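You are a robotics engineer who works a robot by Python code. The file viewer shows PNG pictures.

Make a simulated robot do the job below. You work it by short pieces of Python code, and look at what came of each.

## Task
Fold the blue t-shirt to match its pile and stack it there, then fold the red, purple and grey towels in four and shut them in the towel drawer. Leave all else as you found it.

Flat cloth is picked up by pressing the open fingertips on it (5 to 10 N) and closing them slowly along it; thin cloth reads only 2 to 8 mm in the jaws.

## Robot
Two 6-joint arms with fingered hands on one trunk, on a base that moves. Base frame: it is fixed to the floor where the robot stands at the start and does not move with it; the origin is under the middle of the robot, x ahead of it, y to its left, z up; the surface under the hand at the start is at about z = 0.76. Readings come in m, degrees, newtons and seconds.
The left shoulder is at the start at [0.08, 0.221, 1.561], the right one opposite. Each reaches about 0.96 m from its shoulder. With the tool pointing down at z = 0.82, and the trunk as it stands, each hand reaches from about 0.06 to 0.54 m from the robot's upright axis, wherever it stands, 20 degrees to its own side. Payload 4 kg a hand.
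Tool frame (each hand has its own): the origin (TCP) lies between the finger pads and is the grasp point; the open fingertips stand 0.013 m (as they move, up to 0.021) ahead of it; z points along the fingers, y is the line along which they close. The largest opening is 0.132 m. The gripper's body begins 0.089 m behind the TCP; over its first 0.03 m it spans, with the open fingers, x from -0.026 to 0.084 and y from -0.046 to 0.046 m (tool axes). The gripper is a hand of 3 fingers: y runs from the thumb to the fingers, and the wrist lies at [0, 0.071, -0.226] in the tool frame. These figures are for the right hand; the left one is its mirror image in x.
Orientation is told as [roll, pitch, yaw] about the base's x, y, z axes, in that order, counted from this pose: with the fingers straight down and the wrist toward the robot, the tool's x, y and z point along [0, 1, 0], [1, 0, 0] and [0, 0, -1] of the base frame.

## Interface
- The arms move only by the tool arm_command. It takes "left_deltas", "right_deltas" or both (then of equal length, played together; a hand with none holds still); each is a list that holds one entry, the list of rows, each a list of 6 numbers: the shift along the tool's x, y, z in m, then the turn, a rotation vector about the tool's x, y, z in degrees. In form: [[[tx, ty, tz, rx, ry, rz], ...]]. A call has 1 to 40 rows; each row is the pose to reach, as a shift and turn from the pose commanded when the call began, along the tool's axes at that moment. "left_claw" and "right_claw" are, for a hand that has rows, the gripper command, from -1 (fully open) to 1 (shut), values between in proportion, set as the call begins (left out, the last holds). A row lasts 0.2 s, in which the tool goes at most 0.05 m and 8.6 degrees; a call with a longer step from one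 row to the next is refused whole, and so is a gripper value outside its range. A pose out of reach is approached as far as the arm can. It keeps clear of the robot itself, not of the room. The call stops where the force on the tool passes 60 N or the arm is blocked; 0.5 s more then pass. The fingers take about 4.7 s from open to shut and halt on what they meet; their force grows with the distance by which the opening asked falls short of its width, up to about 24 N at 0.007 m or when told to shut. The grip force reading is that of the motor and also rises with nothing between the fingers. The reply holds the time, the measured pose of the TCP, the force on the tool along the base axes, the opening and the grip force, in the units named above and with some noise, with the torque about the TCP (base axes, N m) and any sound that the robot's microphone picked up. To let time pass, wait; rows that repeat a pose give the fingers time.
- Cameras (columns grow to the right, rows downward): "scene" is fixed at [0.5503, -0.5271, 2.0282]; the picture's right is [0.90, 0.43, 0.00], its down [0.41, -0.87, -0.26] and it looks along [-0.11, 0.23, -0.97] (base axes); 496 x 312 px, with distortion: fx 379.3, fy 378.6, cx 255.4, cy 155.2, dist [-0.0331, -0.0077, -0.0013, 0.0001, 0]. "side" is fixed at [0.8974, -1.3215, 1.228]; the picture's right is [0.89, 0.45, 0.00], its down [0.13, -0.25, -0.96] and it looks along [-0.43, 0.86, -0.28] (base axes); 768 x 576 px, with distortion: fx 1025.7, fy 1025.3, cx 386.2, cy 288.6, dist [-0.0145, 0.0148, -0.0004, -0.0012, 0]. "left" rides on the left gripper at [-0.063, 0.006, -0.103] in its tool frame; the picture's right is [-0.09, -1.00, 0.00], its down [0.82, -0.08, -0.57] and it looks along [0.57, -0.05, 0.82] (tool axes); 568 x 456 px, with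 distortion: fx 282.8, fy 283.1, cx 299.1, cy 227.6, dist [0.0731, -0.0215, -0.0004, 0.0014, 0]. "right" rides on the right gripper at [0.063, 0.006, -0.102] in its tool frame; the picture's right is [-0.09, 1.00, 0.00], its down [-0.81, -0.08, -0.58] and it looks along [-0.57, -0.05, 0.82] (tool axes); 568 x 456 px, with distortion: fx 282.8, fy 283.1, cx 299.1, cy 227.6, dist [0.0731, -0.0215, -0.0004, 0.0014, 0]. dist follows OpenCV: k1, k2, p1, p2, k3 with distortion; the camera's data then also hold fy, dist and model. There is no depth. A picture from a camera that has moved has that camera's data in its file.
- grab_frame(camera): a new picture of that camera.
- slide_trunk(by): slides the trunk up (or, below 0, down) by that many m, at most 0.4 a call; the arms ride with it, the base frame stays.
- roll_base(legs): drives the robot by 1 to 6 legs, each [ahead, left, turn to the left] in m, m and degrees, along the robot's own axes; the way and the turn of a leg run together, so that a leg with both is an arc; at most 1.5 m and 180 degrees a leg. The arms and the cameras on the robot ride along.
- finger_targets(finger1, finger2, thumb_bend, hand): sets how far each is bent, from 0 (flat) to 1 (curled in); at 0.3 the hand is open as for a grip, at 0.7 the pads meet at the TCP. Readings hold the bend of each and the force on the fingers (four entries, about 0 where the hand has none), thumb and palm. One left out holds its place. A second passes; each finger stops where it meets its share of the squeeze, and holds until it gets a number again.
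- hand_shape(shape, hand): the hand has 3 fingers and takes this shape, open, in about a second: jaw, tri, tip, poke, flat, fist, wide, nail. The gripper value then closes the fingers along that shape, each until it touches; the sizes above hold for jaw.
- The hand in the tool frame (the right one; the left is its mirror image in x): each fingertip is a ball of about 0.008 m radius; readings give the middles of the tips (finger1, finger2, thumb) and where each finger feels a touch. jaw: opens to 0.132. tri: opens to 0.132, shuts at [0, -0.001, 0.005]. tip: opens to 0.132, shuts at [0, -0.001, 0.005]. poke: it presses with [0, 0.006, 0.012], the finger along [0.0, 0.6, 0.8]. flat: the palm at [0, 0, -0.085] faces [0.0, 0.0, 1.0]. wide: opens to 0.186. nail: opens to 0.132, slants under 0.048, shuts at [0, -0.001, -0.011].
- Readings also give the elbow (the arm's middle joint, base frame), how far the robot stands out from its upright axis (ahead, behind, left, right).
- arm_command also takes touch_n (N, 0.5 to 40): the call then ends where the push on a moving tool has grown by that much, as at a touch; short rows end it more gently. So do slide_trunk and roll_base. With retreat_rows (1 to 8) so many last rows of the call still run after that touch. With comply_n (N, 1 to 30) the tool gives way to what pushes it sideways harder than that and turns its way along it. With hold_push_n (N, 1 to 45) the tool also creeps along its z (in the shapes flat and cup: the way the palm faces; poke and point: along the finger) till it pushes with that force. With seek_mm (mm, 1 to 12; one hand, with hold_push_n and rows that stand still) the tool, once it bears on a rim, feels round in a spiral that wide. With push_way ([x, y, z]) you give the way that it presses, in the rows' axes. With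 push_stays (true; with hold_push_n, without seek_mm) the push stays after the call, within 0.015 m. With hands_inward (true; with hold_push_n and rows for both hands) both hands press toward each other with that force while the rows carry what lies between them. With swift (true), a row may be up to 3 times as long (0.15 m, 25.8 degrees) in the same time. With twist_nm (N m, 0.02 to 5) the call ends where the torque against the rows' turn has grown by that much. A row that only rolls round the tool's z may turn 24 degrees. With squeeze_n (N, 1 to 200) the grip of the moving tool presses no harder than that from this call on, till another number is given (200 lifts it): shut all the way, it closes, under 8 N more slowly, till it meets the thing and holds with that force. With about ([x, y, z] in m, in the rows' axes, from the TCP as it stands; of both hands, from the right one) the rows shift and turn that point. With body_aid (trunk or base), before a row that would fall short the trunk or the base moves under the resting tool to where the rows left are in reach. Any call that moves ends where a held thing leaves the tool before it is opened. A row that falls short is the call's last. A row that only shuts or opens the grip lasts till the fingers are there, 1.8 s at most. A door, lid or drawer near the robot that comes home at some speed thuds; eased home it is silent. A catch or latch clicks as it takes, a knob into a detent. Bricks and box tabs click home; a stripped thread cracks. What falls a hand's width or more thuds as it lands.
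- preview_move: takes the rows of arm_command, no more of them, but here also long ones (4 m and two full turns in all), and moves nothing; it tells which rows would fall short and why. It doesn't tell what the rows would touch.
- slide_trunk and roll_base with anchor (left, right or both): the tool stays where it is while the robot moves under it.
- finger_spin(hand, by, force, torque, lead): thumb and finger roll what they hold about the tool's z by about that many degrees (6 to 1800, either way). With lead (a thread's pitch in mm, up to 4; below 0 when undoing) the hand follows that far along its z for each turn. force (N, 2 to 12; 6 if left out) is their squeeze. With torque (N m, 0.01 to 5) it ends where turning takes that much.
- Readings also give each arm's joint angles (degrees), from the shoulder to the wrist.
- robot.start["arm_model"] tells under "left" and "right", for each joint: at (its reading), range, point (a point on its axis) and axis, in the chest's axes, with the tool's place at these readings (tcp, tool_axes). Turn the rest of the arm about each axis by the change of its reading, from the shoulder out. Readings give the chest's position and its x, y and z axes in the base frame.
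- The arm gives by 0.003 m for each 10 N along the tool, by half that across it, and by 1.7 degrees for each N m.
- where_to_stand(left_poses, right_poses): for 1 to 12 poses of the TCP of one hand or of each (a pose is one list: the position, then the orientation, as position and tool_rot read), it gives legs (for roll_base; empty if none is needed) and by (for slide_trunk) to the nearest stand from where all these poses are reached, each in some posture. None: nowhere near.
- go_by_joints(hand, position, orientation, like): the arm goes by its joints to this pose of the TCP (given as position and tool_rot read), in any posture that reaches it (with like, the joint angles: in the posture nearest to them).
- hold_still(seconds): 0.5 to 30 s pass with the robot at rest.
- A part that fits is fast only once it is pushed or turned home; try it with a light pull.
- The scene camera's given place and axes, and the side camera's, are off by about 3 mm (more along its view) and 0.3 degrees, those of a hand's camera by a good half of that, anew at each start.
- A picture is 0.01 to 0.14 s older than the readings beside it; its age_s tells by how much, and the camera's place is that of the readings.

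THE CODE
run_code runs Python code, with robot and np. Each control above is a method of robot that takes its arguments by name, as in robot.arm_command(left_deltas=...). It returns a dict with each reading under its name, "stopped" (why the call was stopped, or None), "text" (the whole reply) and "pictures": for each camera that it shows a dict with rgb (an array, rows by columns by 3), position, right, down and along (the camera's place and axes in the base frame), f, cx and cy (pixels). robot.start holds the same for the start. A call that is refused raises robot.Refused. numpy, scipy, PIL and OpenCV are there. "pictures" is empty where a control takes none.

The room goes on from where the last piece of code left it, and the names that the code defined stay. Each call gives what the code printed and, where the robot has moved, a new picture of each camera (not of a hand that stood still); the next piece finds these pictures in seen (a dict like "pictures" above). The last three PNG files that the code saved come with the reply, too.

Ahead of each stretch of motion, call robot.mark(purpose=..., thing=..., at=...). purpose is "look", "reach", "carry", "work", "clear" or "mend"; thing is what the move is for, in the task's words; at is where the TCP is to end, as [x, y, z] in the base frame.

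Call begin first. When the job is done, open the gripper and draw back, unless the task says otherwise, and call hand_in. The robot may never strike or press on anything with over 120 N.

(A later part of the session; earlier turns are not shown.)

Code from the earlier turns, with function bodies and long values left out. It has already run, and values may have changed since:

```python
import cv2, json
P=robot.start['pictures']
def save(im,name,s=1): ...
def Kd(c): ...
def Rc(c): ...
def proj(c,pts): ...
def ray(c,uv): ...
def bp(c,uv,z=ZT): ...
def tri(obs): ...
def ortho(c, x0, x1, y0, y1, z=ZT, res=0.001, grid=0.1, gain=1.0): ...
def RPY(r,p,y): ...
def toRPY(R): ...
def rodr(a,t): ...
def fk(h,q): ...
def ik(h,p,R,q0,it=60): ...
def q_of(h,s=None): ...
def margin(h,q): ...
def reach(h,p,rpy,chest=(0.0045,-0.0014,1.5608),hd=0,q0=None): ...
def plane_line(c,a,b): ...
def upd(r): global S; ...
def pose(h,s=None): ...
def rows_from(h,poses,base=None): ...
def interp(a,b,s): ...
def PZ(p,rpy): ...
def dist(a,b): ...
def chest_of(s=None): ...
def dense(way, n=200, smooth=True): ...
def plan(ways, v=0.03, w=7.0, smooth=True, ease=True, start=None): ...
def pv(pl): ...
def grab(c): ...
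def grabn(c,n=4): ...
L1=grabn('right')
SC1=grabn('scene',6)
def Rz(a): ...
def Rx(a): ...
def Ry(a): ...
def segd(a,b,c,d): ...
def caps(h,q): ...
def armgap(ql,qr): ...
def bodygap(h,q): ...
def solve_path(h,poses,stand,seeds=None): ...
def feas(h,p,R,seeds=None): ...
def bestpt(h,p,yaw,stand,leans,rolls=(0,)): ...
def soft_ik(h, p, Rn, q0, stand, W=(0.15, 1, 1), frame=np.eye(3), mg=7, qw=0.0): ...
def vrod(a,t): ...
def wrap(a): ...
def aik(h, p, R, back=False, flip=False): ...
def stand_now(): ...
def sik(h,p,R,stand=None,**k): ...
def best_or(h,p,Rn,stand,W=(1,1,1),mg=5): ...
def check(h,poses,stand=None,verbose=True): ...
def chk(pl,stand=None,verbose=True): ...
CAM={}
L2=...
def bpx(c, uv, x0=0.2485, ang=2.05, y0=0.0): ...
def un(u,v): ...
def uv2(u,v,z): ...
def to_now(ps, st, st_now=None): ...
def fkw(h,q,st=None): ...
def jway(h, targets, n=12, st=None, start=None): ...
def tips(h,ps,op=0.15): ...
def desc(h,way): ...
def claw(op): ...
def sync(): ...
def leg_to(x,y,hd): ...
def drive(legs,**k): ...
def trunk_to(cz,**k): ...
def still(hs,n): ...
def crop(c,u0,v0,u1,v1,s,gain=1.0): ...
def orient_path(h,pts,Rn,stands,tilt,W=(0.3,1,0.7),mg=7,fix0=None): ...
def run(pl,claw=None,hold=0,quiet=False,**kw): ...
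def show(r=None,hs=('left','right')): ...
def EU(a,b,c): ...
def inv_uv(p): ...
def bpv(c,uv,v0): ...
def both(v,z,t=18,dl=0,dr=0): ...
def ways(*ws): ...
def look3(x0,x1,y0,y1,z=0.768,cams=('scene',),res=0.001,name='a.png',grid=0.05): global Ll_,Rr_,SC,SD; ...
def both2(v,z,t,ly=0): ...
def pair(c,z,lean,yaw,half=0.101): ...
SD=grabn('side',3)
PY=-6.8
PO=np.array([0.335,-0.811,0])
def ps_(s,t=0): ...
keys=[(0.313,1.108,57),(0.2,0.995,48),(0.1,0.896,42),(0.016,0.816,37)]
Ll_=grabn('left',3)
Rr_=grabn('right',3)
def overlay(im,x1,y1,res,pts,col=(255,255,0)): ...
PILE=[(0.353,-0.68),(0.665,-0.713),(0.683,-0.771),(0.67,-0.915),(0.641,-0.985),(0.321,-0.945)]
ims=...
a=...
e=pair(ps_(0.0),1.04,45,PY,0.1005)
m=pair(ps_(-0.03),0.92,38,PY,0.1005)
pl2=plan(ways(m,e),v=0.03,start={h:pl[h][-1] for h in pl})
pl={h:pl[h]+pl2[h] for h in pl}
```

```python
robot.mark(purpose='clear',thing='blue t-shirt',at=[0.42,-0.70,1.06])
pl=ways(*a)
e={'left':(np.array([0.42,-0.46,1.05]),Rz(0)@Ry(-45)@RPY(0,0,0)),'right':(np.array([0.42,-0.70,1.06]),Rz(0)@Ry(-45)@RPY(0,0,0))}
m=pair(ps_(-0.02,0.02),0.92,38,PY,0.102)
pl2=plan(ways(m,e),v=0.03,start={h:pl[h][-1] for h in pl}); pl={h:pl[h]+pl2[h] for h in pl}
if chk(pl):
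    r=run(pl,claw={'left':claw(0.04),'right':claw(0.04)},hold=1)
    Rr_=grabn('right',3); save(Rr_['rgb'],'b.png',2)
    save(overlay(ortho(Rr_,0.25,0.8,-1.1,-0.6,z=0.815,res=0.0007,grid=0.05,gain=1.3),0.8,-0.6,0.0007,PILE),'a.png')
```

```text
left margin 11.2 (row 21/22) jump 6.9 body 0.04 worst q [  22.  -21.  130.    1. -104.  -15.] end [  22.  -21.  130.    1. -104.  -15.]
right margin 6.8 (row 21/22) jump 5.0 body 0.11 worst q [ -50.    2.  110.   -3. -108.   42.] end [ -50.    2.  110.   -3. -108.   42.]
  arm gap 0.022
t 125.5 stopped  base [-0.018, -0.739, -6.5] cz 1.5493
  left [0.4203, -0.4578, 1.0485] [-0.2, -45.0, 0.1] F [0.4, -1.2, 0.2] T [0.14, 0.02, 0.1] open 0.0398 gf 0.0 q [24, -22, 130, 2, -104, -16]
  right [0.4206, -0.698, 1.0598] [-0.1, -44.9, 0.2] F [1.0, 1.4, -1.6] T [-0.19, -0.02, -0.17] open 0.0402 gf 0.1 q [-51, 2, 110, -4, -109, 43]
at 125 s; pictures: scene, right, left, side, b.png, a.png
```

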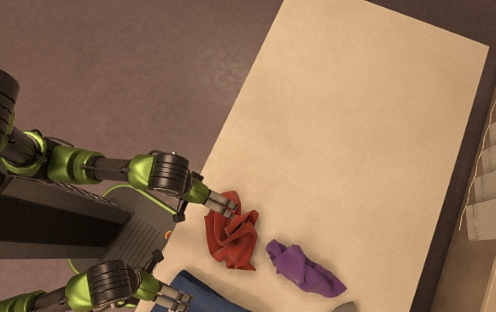

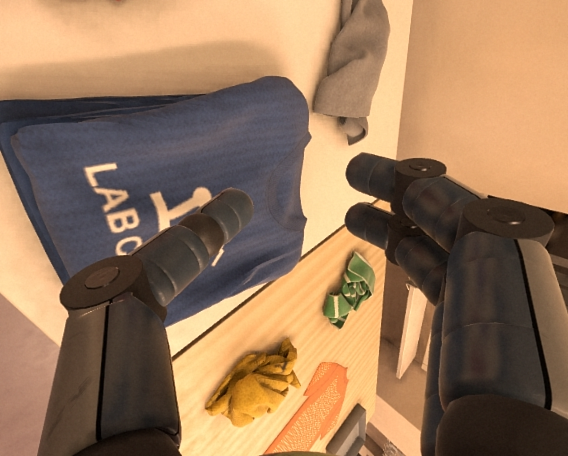

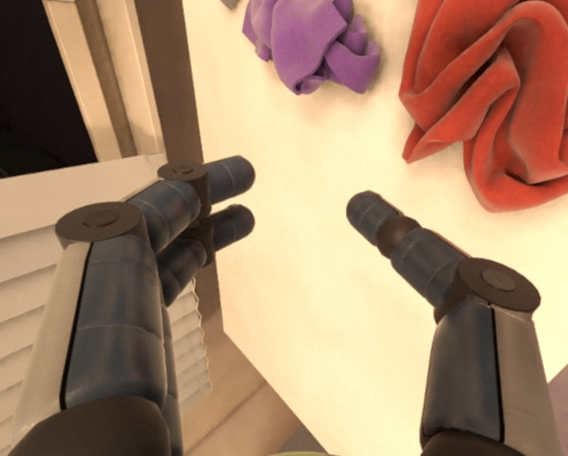

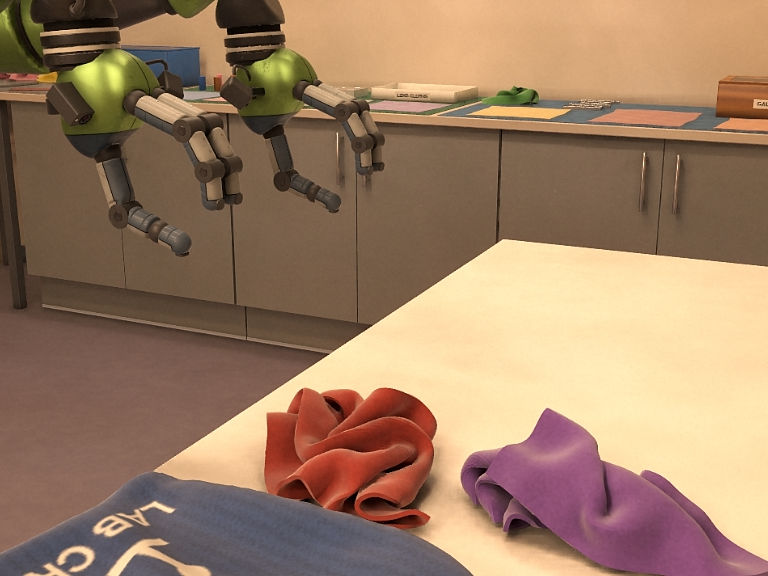

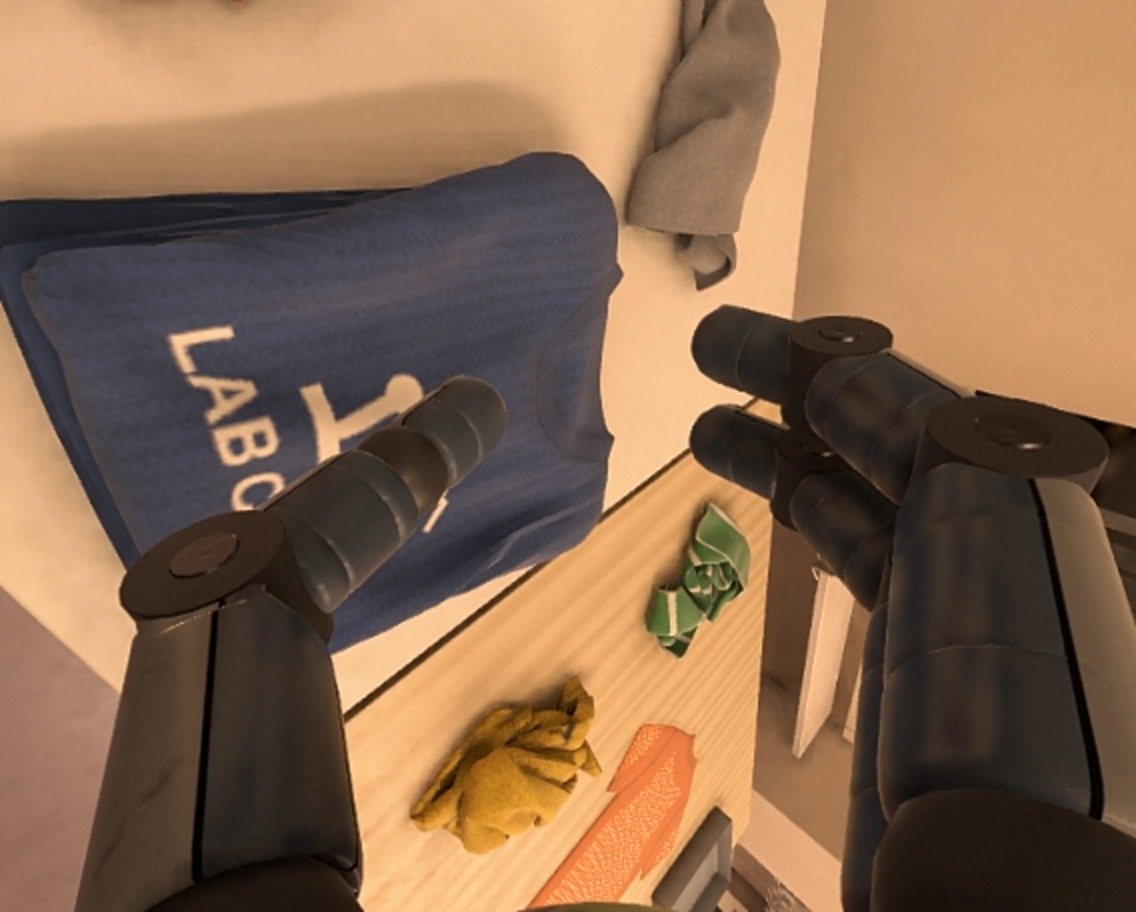

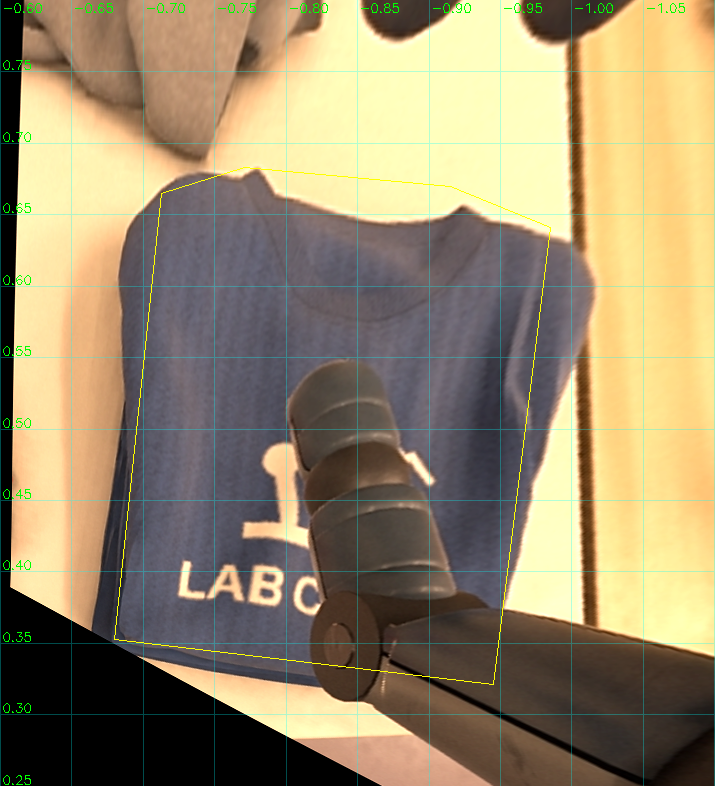

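```python
PIL1=Rr_
res=[]
for stx in ((-0.018,-0.739,-6.5),(0.02,-0.739,-6.5),(0.10,-0.66,-10),(0.14,-0.64,-20)):
  for cz in (1.35,1.42,1.49,1.549):
    out={}
    for h,sg in (('left',1),('right',-1)):
      for yaw in (0,180):
        for tl in (45,30,15):
          for lean in (0,10,20):
            R=Rz(PY)@Ry(-lean)@Rx(-sg*tl)@RPY(0,0,yaw)
            m=min(sik(h,np.r_[ps_(0.27,sg*t),z],R,stx+(cz,))[1][0] for t,z in ((0.19,0.815),(0.12,0.815),(0.19,0.87)))
            if m>3: out.setdefault(h,[]).append((yaw,tl,lean,int(m))); break
    if len(out)==2: print(stx,cz,out)
```

```text
(-0.018, -0.739, -6.5) 1.35 {'left': [(180, 45, 20, 13)], 'right': [(180, 45, 10, 7), (180, 30, 20, 11)]}
(-0.018, -0.739, -6.5) 1.42 {'left': [(180, 45, 10, 13), (180, 30, 20, 14)], 'right': [(180, 45, 0, 8), (180, 30, 10, 10)]}
(-0.018, -0.739, -6.5) 1.49 {'left': [(0, 15, 20, 10), (180, 45, 0, 6), (180, 30, 0, 3)], 'right': [(0, 15, 20, 10), (180, 30, 0, 11), (180, 15, 20, 18)]}
(-0.018, -0.739, -6.5) 1.549 {'left': [(180, 30, 10, 3), (180, 15, 20, 20)], 'right': [(180, 15, 0, 7)]}
(0.02, -0.739, -6.5) 1.35 {'left': [(180, 45, 20, 12)], 'right': [(180, 45, 10, 7), (180, 30, 20, 11)]}
(0.02, -0.739, -6.5) 1.42 {'left': [(180, 45, 10, 11), (180, 30, 20, 12)], 'right': [(180, 45, 0, 7), (180, 30, 10, 9)]}
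(0.02, -0.739, -6.5) 1.49 {'left': [(0, 30, 20, 8), (0, 15, 20, 7), (180, 45, 0, 13), (180, 30, 10, 12)], 'right': [(0, 30, 20, 6), (0, 15, 20, 6), (180, 45, 0, 17), (180, 30, 0, 11), (180, 15, 20, 17)]}
(0.02, -0.739, -6.5) 1.549 {'left': [(180, 30, 0, 11), (180, 15, 20, 15)], 'right': [(180, 30, 0, 11), (180, 15, 10, 15)]}
(0.1, -0.66, -10) 1.35 {'left': [(180, 45, 20, 3), (180, 30, 0, 5), (180, 15, 0, 11)], 'right': [(180, 45, 0, 4), (180, 30, 10, 11), (180, 15, 10, 4)]}
(0.1, -0.66, -10) 1.42 {'left': [(180, 45, 20, 19), (180, 15, 0, 10)], 'right': [(180, 45, 0, 14), (180, 30, 0, 10), (180, 15, 0, 3)]}
(0.1, -0.66, -10) 1.49 {'left': [(0, 45, 20, 6), (0, 30, 20, 6), (0, 15, 20, 5), (180, 45, 10, 16), (180, 15, 0, 10)], 'right': [(180, 45, 0, 23), (180, 30, 0, 20), (180, 15, 0, 9)]}
(0.1, -0.66, -10) 1.549 {'left': [(0, 30, 10, 4), (0, 15, 10, 8), (180, 45, 0, 14), (180, 30, 10, 5), (180, 15, 0, 8)], 'right': [(0, 15, 20, 12), (180, 30, 0, 21), (180, 15, 0, 18)]}
(0.14, -0.64, -20) 1.35 {'left': [(180, 30, 0, 7), (180, 15, 0, 16)], 'right': [(180, 45, 0, 6), (180, 30, 0, 4), (180, 15, 10, 7)]}
(0.14, -0.64, -20) 1.42 {'left': [(180, 45, 20, 21), (180, 15, 0, 16)], 'right': [(180, 45, 0, 15), (180, 30, 0, 12), (180, 15, 0, 6)]}
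(0.14, -0.64, -20) 1.49 {'left': [(0, 45, 20, 4), (0, 30, 20, 5), (0, 15, 20, 4), (180, 45, 10, 17), (180, 30, 20, 7), (180, 15, 0, 16)], 'right': [(180, 45, 0, 18), (180, 30, 0, 22), (180, 15, 0, 12)]}
(0.14, -0.64, -20) 1.549 {'left': [(0, 45, 10, 6), (0, 30, 10, 6), (0, 15, 10, 5), (180, 45, 0, 13), (180, 15, 0, 16)], 'right': [(0, 15, 20, 13), (180, 30, 0, 17), (180, 15, 0, 21)]}
at 125 s; pictures: none, as the robot has not moved
```

```python
def tuck(t,z,s=0.268,tl=25,lean=28):
    return {h:(np.r_[ps_(s,sg*t),z],Rz(PY)@Ry(-lean)@Rx(-sg*tl)@RPY(0,0,0)) for h,sg in (('left',1),('right',-1))}
st=stand_now()
for cz in (1.44,1.47,1.50):
    print(cz,[[int(sik(h,*tuck(t,z)[h],st[:3]+(cz,))[1][0]) for t,z in ((0.2,0.9),(0.19,0.83),(0.135,0.811))] for h in ('left','right')])
w=tuck(0.19,0.83)
for h in w:
    p,R=w[h]; sx=1 if h=='right' else -1
    print(h,p,'hand body',[ (p+R@v).round(3).tolist() for v in ([-sx*0.028,-0.055,-0.04],[-sx*0.03,-0.046,-0.1],[sx*0.084,0,-0.1])])
```

```text
1.44 [[2, 14, 19], [0, 12, 17]]
1.47 [[7, 20, 26], [5, 18, 23]]
1.5 [[12, 23, 15], [10, 20, 15]]
left [ 0.6236 -0.6541  0.83  ] hand body [[0.569, -0.605, 0.826], [0.555, -0.576, 0.877], [0.561, -0.681, 0.941]]
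right [ 0.5786 -1.0314  0.83  ] hand body [[0.514, -1.066, 0.826], [0.494, -1.091, 0.877], [0.524, -0.991, 0.941]]
at 125 s; pictures: none, as the robot has not moved
```

```python
robot.mark(purpose='mend',thing='blue t-shirt',at=[*map(float,ps_(0.268,-0.136)),0.811])
r=trunk_to(1.485)
pl=plan(ways(tuck(0.2,0.90,0.25,20,33),tuck(0.188,0.828)),v=0.03)
if chk(pl):
    r=run(pl,claw={'left':claw(0.018),'right':claw(0.018)})
```

```text
left margin 8.6 (row 6/17) jump 10.6 body 0.05 worst q [   8.   -6.  112.    6. -106.   -6.] end [  3.  26.  50.  18. -91. -19.]
right margin 7.1 (row 0/17) jump 11.0 body 0.12 worst q [ -48.    1.  111.   -3. -108.   40.] end [ 11.  27.  47.  16. -92. -27.]
  arm gap 0.070
t 131.6 stopped  base [-0.018, -0.739, -6.5] cz 1.4851
  left [0.6233, -0.6563, 0.8281] [-25.1, -28.0, -6.9] F [-0.2, -1.1, 0.7] T [0.19, -0.02, 0.04] open 0.0183 gf 0.1 q [3, 24, 53, 18, -92, -19]
  right [0.5779, -1.0299, 0.828] [24.9, -28.2, -6.8] F [1.2, 1.8, -0.7] T [-0.2, 0.11, -0.05] open 0.0179 gf 0.0 q [11, 25, 51, 16, -94, -26]
at 132 s; pictures: scene, right, left, side
```

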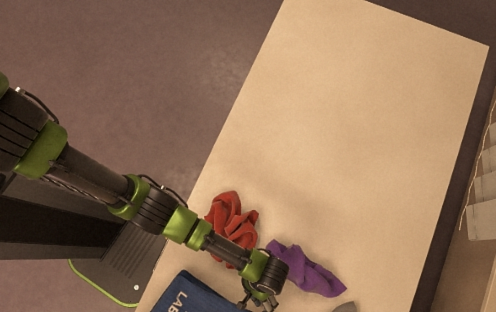

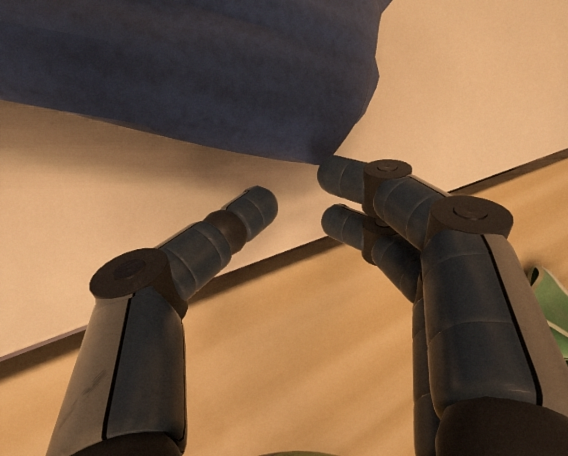

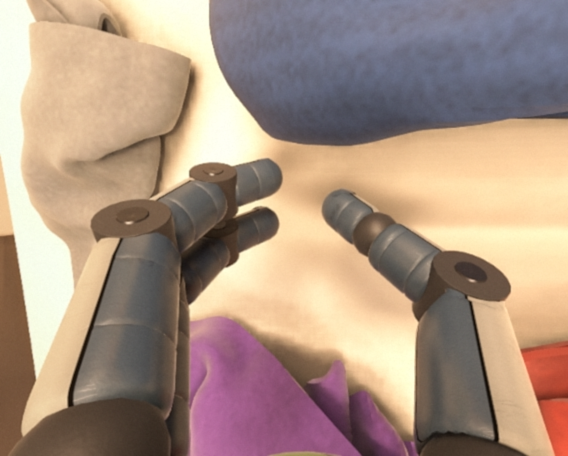

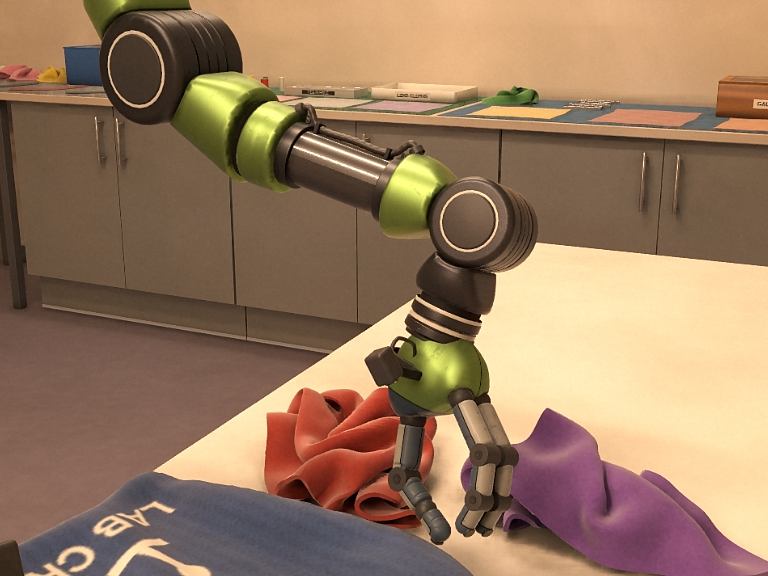

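```python
def pst(p): return (Rz(-PY)@(np.asarray(p)-PO)).round(3)
Ll_=grabn('left',2); Rr_=grabn('right',2)
print(pst(Ll_['position']),pst(Rr_['position']))
for z in (0.795,0.81):
    print(z,'L',[pst(bp(Ll_,uv,z))[:2].tolist() for uv in ((560,112),(450,123),(340,146),(275,138),(225,85),(210,10))])
    print(z,'R',[pst(bp(Rr_,uv,z))[:2].tolist() for uv in ((5,99),(160,136),(250,156),(320,164),(378,78))])
```

```text
[0.217 0.175 0.936] [ 0.215 -0.174  0.935]
0.795 L [[0.184, 0.144], [0.218, 0.147], [0.264, 0.157], [0.302, 0.154], [0.338, 0.126], [0.35, 0.087]]
0.795 R [[0.174, -0.14], [0.22, -0.152], [0.258, -0.162], [0.298, -0.168], [0.34, -0.122]]
0.81 L [[0.187, 0.148], [0.218, 0.15], [0.259, 0.159], [0.293, 0.156], [0.325, 0.131], [0.336, 0.096]]
0.81 R [[0.179, -0.144], [0.219, -0.155], [0.253, -0.163], [0.289, -0.169], [0.327, -0.128]]
at 132 s; pictures: none, as the robot has not moved
```

```python
pl=plan(ways(tuck(0.183,0.808,0.266),tuck(0.158,0.807,0.265),tuck(0.138,0.814,0.264),tuck(0.118,0.819,0.263)),v=0.006,ease=False)
if chk(pl):
    r=run(pl,touch_n=5)
    save(np.hstack([grab('left')['rgb'],grab('right')['rgb']]),'a.png')
    pl=plan(ways(tuck(0.15,0.815,0.262),tuck(0.185,0.828,0.262)),v=0.012,ease=False)
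    r=run(pl,hold=1)
```

```text
left margin 22.8 (row 3/15) jump 1.8 body 0.26 worst q [  2.  26.  45.  18. -87. -20.] end [ -5.  25.  49.  20. -88. -13.]
right margin 20.4 (row 3/15) jump 1.8 body 0.27 worst q [ 10.  28.  42.  16. -88. -27.] end [  3.  24.  51.  18. -91. -20.]
  arm gap 0.157
t 134.7 stopped stopped in row 11 (left hand): the force on the tool changed by as much as was asked; the  base [-0.018, -0.739, -6.5] cz 1.4851
  left [0.6161, -0.6915, 0.8077] [-25.0, -28.0, -6.9] F [0.4, -0.7, 0.4] T [0.12, 0.06, -0.02] open 0.0183 gf 0.0 q [-1, 25, 48, 19, -87, -17]
  right [0.5798, -0.9936, 0.8087] [24.9, -28.2, -6.7] F [1.5, 1.6, -0.7] T [-0.18, 0.16, -0.03] open 0.0179 gf 0.1 q [7, 25, 48, 17, -89, -24]
t 136.2 stopped  base [-0.018, -0.739, -6.5] cz 1.4851
  left [0.6161, -0.6581, 0.8277] [-25.1, -28.0, -6.9] F [0.6, -1.1, 0.7] T [0.18, 0.07, 0.0] open 0.0183 gf 0.1 q [3, 23, 55, 18, -93, -19]
  right [0.5726, -1.0262, 0.8278] [24.9, -28.1, -6.8] F [1.5, 2.0, -0.5] T [-0.24, 0.17, -0.05] open 0.0179 gf 0.0 q [11, 24, 53, 16, -94, -26]
at 136 s; pictures: scene, right, left, side, a.png
```

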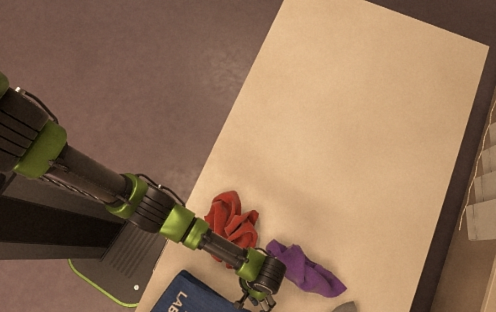

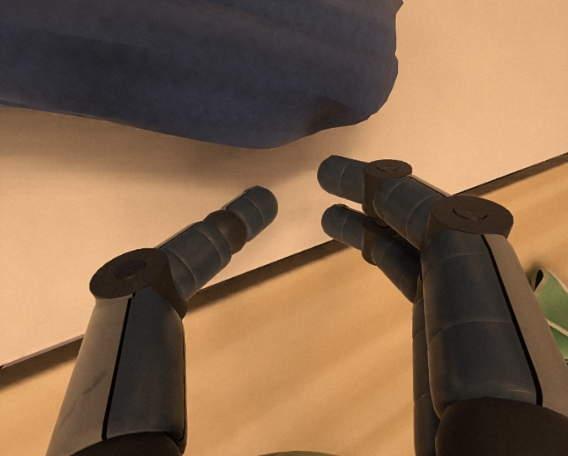

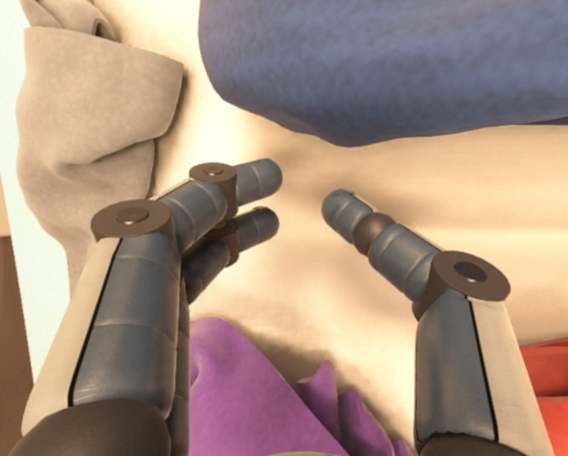

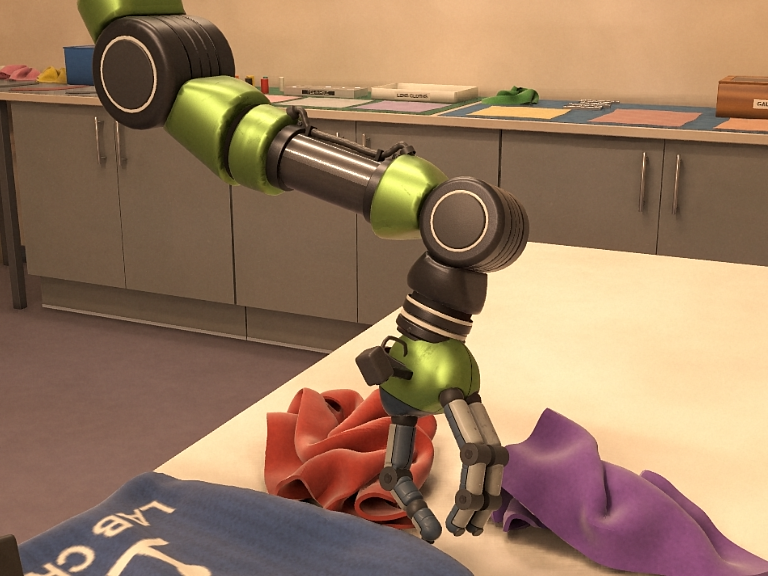

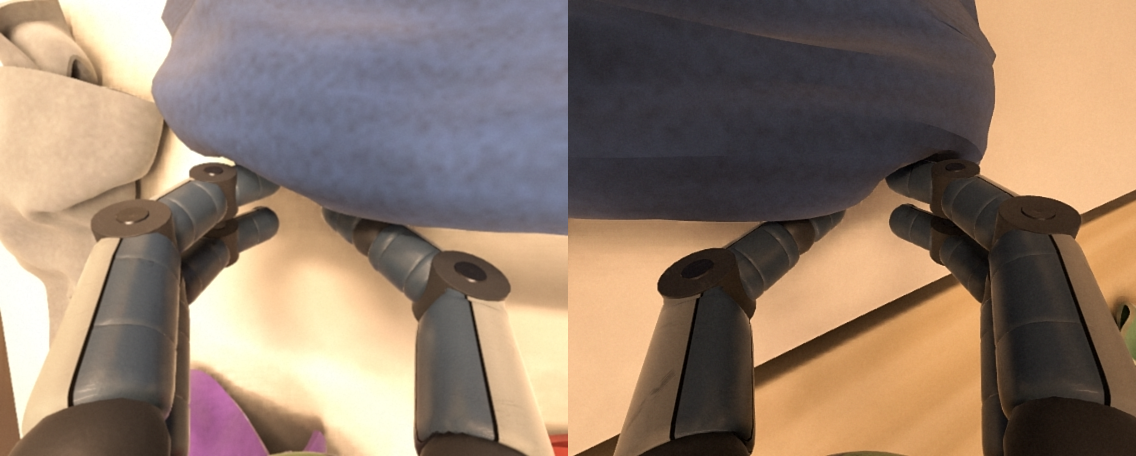

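```python
def tk(t,z,s=0.238): return tuck(t,z,s,18,17)
pl1=plan(ways(tk(0.178,0.813)),v=0.012,ease=False)
pl=plan(ways(tk(0.156,0.814),tk(0.141,0.819),tk(0.122,0.822)),v=0.006,ease=False,start={h:pl1[h][-1] for h in pl1})
if chk({h:pl1[h]+pl[h] for h in pl}):
    run(pl1,quiet=True); r=run(pl,touch_n=6)
    im=np.hstack([grab('left')['rgb'],grab('right')['rgb']]); save(im,'a.png')
    pl=plan(ways(tk(0.15,0.819),tuck(0.185,0.835,0.25,22,25)),v=0.012,ease=False)
    r=run(pl,hold=1)
    Ll_=grabn('left',2); Rr_=grabn('right',2)
    save(np.hstack([overlay(ortho(c,0.45,0.75,y0,y0+0.2,z=0.81,res=0.0006,grid=0.05,gain=g_),0.75,y0+0.2,0.0006,PILE) for c,g_,y0 in ((Ll_,1,-0.82),(Rr_,1.3,-1.06))]),'b.png')
```

```text
left margin 16.8 (row 10/13) jump 3.3 body 0.27 worst q [ -6.  27.  48.  16. -98.  -4.] end [ -7.  27.  48.  17. -98.  -3.]
right margin 14.3 (row 12/13) jump 3.3 body 0.28 worst q [   1.   26.   51.   14. -101.  -10.] end [   1.   26.   51.   14. -101.  -10.]
  arm gap 0.135
t 140.7 stopped  base [-0.018, -0.739, -6.5] cz 1.4851
  left [0.5856, -0.7182, 0.8217] [-18.1, -17.1, -6.6] F [0.2, -0.1, 0.2] T [0.04, 0.05, -0.03] open 0.0183 gf 0.0 q [-7, 26, 51, 17, -99, -2]
  right [0.5563, -0.9602, 0.8215] [18.0, -17.1, -7.1] F [0.9, 0.3, -0.2] T [-0.08, 0.12, 0.03] open 0.0179 gf 0.0 q [1, 25, 53, 14, -101, -9]
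t 142.6 stopped  base [-0.018, -0.739, -6.5] cz 1.4851
  left [0.6043, -0.657, 0.8349] [-21.9, -24.9, -6.8] F [0.5, -1.0, 0.1] T [0.12, 0.06, -0.03] open 0.0183 gf 0.0 q [2, 21, 59, 16, -98, -14]
  right [0.5604, -1.0247, 0.8346] [22.2, -25.0, -7.0] F [1.0, 1.6, -0.7] T [-0.2, 0.11, -0.05] open 0.0179 gf 0.0 q [10, 22, 58, 14, -99, -21]
at 143 s; pictures: scene, right, left, side, a.png, b.png
```

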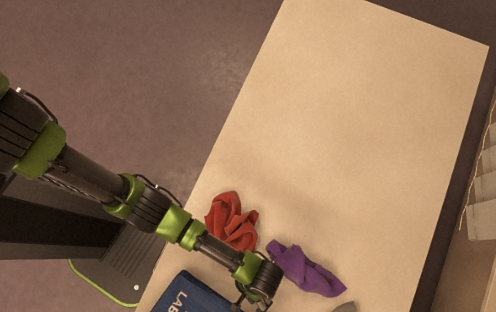

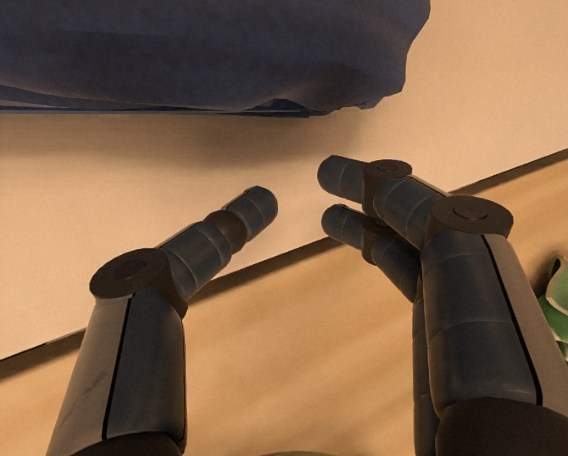

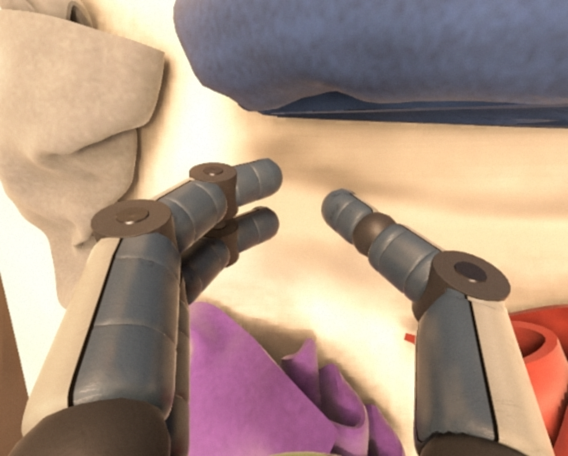

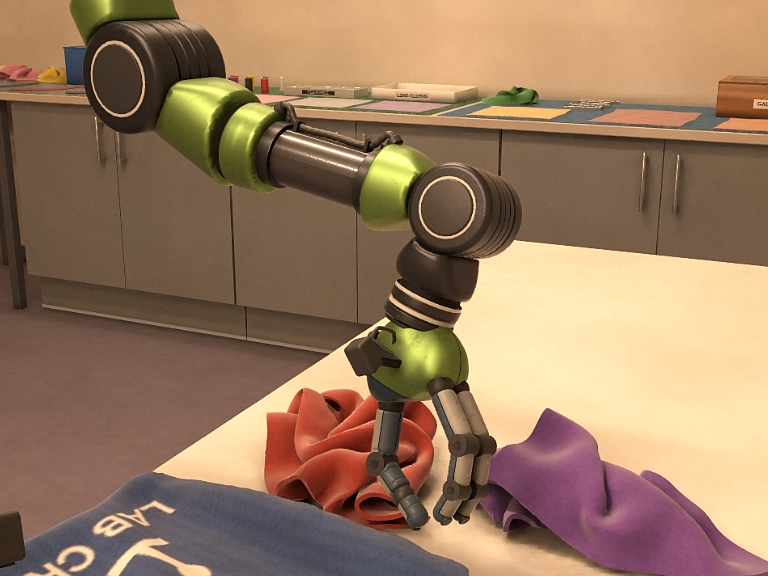

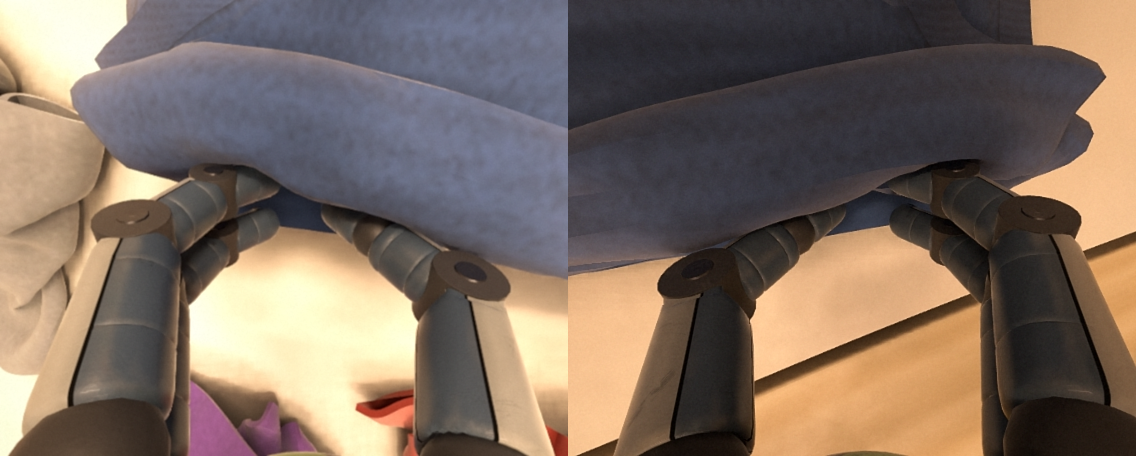

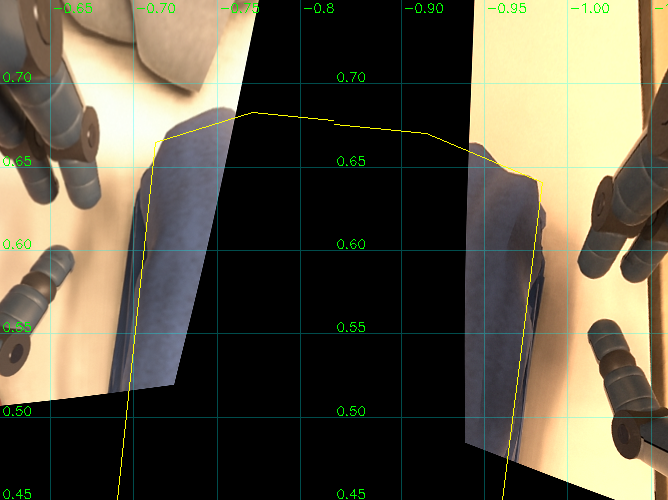

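```python
a=crop(P['side'],250,375,450,540,4,1.2); b=cv2.resize(crop(L2,285,235,470,425,4,1.1)[::-1,::-1],(643,660))
c=crop(P['right'],150,40,450,330,2.6,1.2); d=cv2.resize(crop(SC1,195,180,275,280,7,1.3),(603,754))
def stack(rows):
    W=max(sum(i.shape[1] for i in r_) for r_ in rows); out=[]
    for r_ in rows:
        H=max(i.shape[0] for i in r_); line=np.zeros((H,W,3),np.uint8); x=0
        for i in r_: line[:i.shape[0],x:x+i.shape[1]]=i; x+=i.shape[1]
        out.append(line)
    return np.vstack(out)
save(stack([[a,b],[c,d]]),'a.png')
```

```text
at 143 s; pictures: a.png
```

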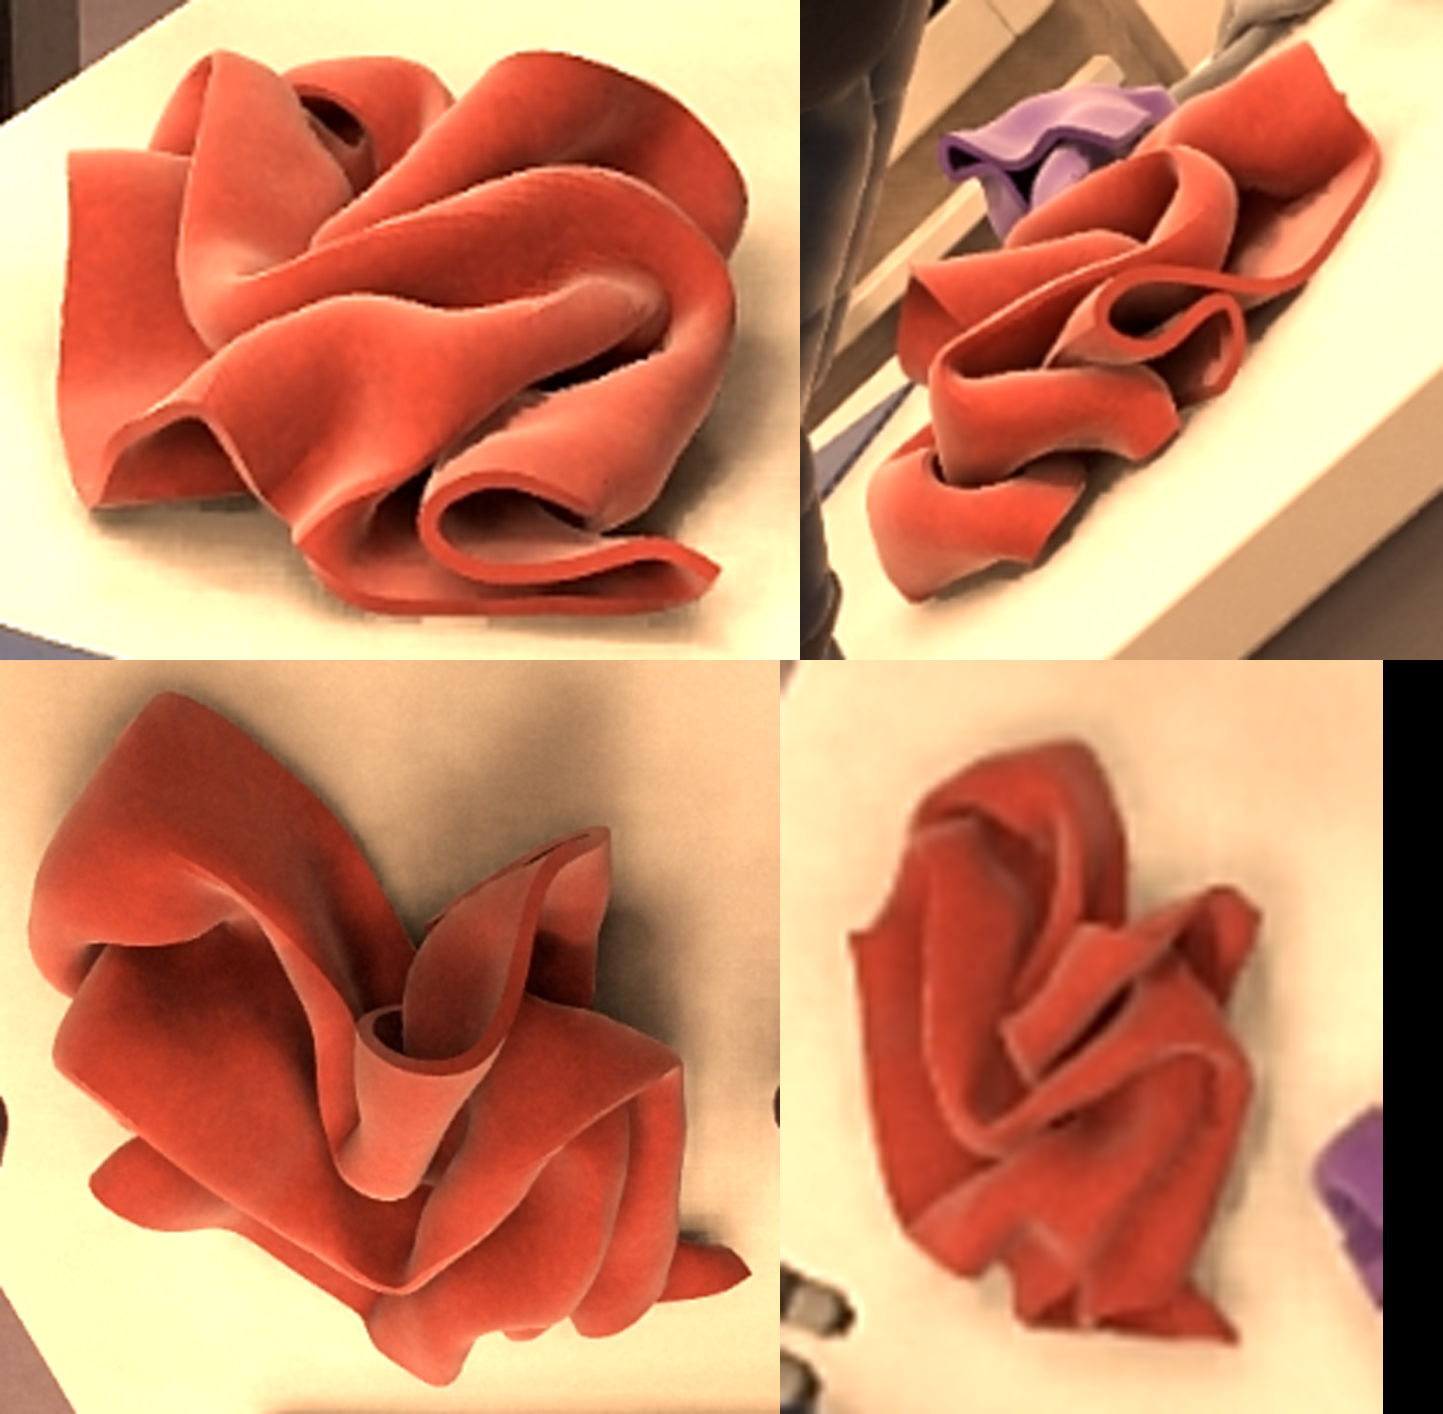

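```python
Ll_=grabn('left',2)
print('tip',tri([(P['side'],(430,518)),(P['right'],(438.5,276)),(L1,(258,44))]))
print('fold side',tri([(P['side'],(415,510)),(P['right'],(425,263)),(L1,(238,34))]))
T0=tri([(P['side'],(430,518)),(P['right'],(438.5,276)),(L1,(258,44))])[0]
print(proj(Ll_,T0))
save(stack([[ortho(L1,0.45,0.62,-0.64,-0.48,z=0.772,res=0.0003,grid=0.02),ortho(P['right'],0.45,0.62,-0.64,-0.48,z=0.772,res=0.0003,grid=0.02)],[crop(P['side'],450,395,768,576,3.4,1.2)]]),'a.png')
```

```text
tip (array([ 0.5639, -0.5717,  0.7751]), [0.0016822493767624758, 0.0006494799186840788, 0.0013371582029744011])
fold side (array([ 0.5446, -0.5579,  0.7705]), [0.0014232957569452127, 0.00541842977155047, 0.0057529065164061])
[[403.045  340.1151]]
at 143 s; pictures: a.png
```

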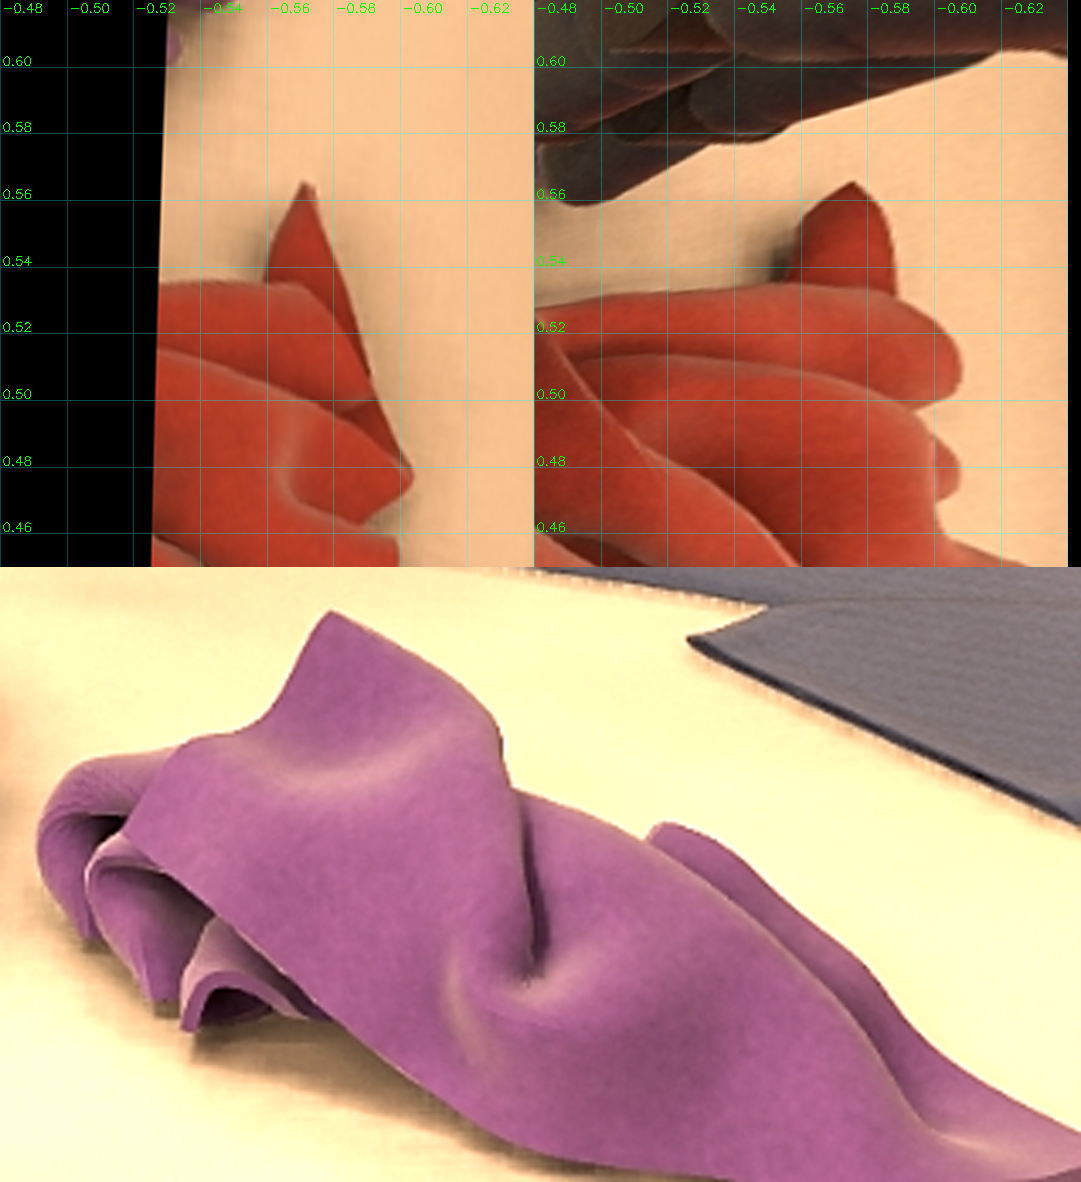

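```python
TLt=Rx(-0.7)
gp=np.array([0.543,-0.572,0.777]); Rg=RPY(0,0,-90)@TLt
robot.mark(purpose='reach',thing='red towel',at=gp.tolist())
wl=[(np.array([0.585,-0.635,0.875]),Ry(-18)@RPY(0,0,-35)),(gp+[0,0,0.065],Rg)]
wr=[(np.array([0.53,-0.99,0.92]),Rz(PY)@Ry(-35)@Rx(12)@RPY(0,0,0)),(np.array([0.44,-0.80,1.03]),Ry(-52)@RPY(0,0,0))]
pl=plan({'left':wl,'right':wr},v=0.03,w=7.5)
if chk(pl):
    r=run(pl,claw={'left':claw(0.04),'right':claw(0.09)},hold=2)
    Rr_=grabn('right',3); Ll_=grabn('left',2)
    save(overlay(ortho(Rr_,0.28,0.75,-1.05,-0.62,z=0.82,res=0.0007,grid=0.05,gain=1.3),0.75,-0.62,0.0007,PILE),'a.png')
    print(proj(Ll_,T0))
```

```text
left margin 4.0 (row 5/15) jump 8.1 body 0.21 worst q [ -11.   20.   70.  -19. -111.  -21.] end [ -8.  15.  71. -38. -95. -76.]
right margin 9.1 (row 5/15) jump 7.9 body 0.12 worst q [   2.    5.   96.    9. -106.   -6.] end [ -38.   -7.  123.   -6. -106.   29.]
  arm gap 0.059
t 146.1 stopped  base [-0.018, -0.739, -6.5] cz 1.4851
  left [0.5423, -0.5717, 0.8418] [-0.3, -0.6, -89.8] F [0.5, -0.1, 0.2] T [0.01, 0.04, -0.01] open 0.0398 gf 0.0 q [-8, 14, 72, -38, -96, -76]
  right [0.4397, -0.7996, 1.0305] [0.5, -51.7, -0.6] F [1.6, 1.6, -1.3] T [-0.2, 0.03, -0.22] open 0.0917 gf 0.0 q [-38, -7, 124, -6, -106, 30]
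[[296.4181 185.2336]]
at 146 s; pictures: scene, right, left, side, a.png
```

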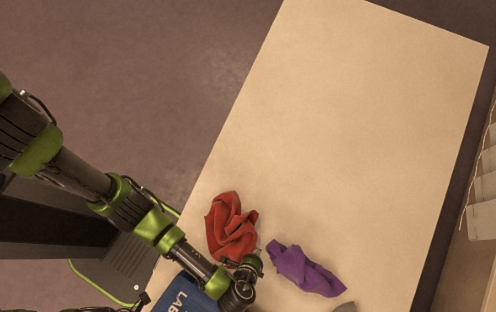

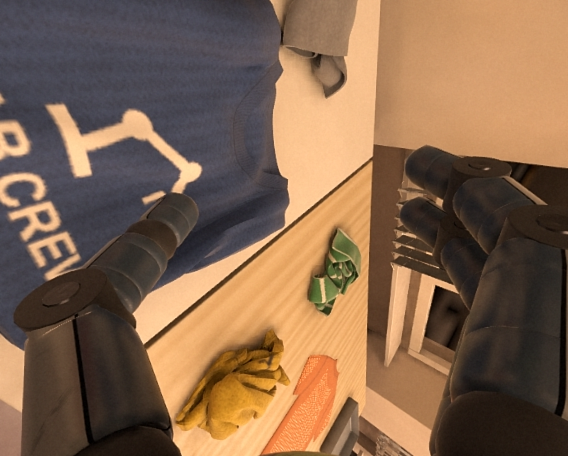

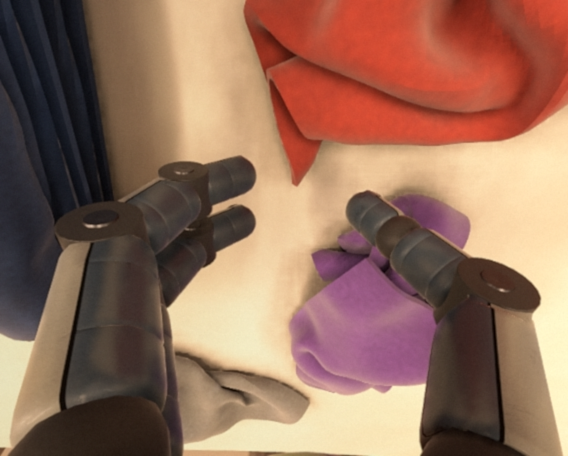

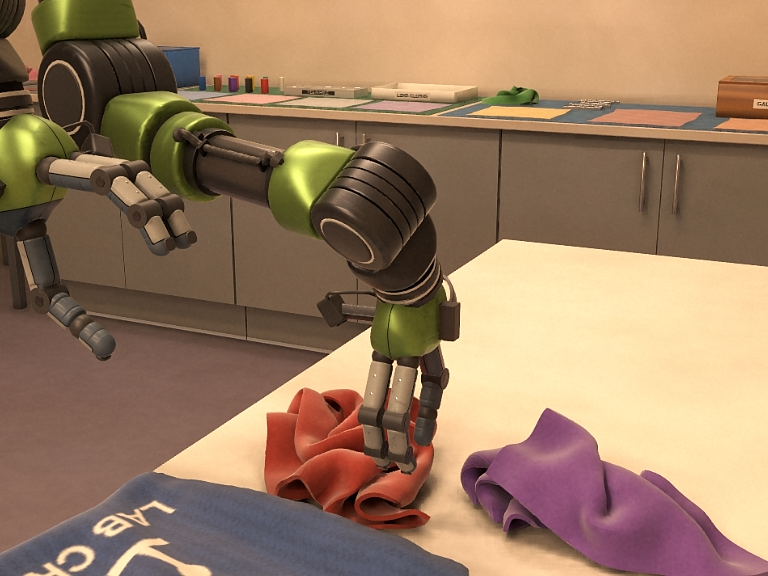

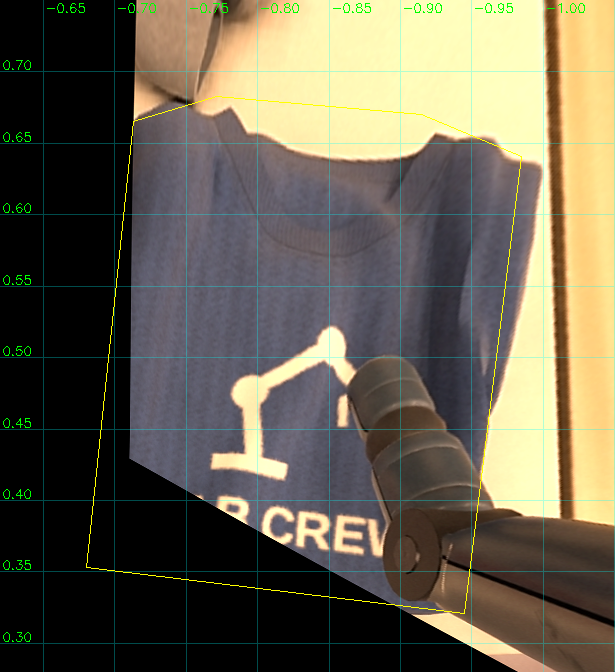

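```python
SD=grabn('side',2)
for uv in ((152,473),(250,492),(350,512),(420,543),(468,574)):
    v=ray(SD,uv)[0]; n=Rz(PY)@[0,1.,0]
    print(uv,[pst(SD['position']+v*((np.r_[ps_(0,t),0]-SD['position'])@n)/(v@n)).tolist() for t in (0.105,0.125)])
for uv in ((160,275),(215,260),(283,226)):
    v=ray(Rr_,uv)[0]
    print(uv,[pst(Rr_['position']+v*((np.r_[ps_(0,t),0]-Rr_['position'])@n)/(v@n)).tolist() for t in (-0.12,-0.132)])
print(tri([(Rr_,(135,124)),(PIL1,(203,195))]))
```

```text
(152, 473) [[0.024, 0.105, 0.838], [0.002, 0.125, 0.824]]
(250, 492) [[0.132, 0.105, 0.852], [0.114, 0.125, 0.838]]
(350, 512) [[0.228, 0.105, 0.863], [0.214, 0.125, 0.849]]
(420, 543) [[0.288, 0.105, 0.857], [0.276, 0.125, 0.843]]
(468, 574) [[0.326, 0.105, 0.845], [0.316, 0.125, 0.831]]
(160, 275) [[0.114, -0.12, 0.821], [0.12, -0.132, 0.804]]
(215, 260) [[0.167, -0.12, 0.847], [0.176, -0.132, 0.831]]
(283, 226) [[0.277, -0.12, 0.857], [0.292, -0.132, 0.843]]
(array([ 0.4774, -0.7943,  0.8171]), [0.0020505630379730453, 0.002050563037973068])
at 146 s; pictures: none, as the robot has not moved
```

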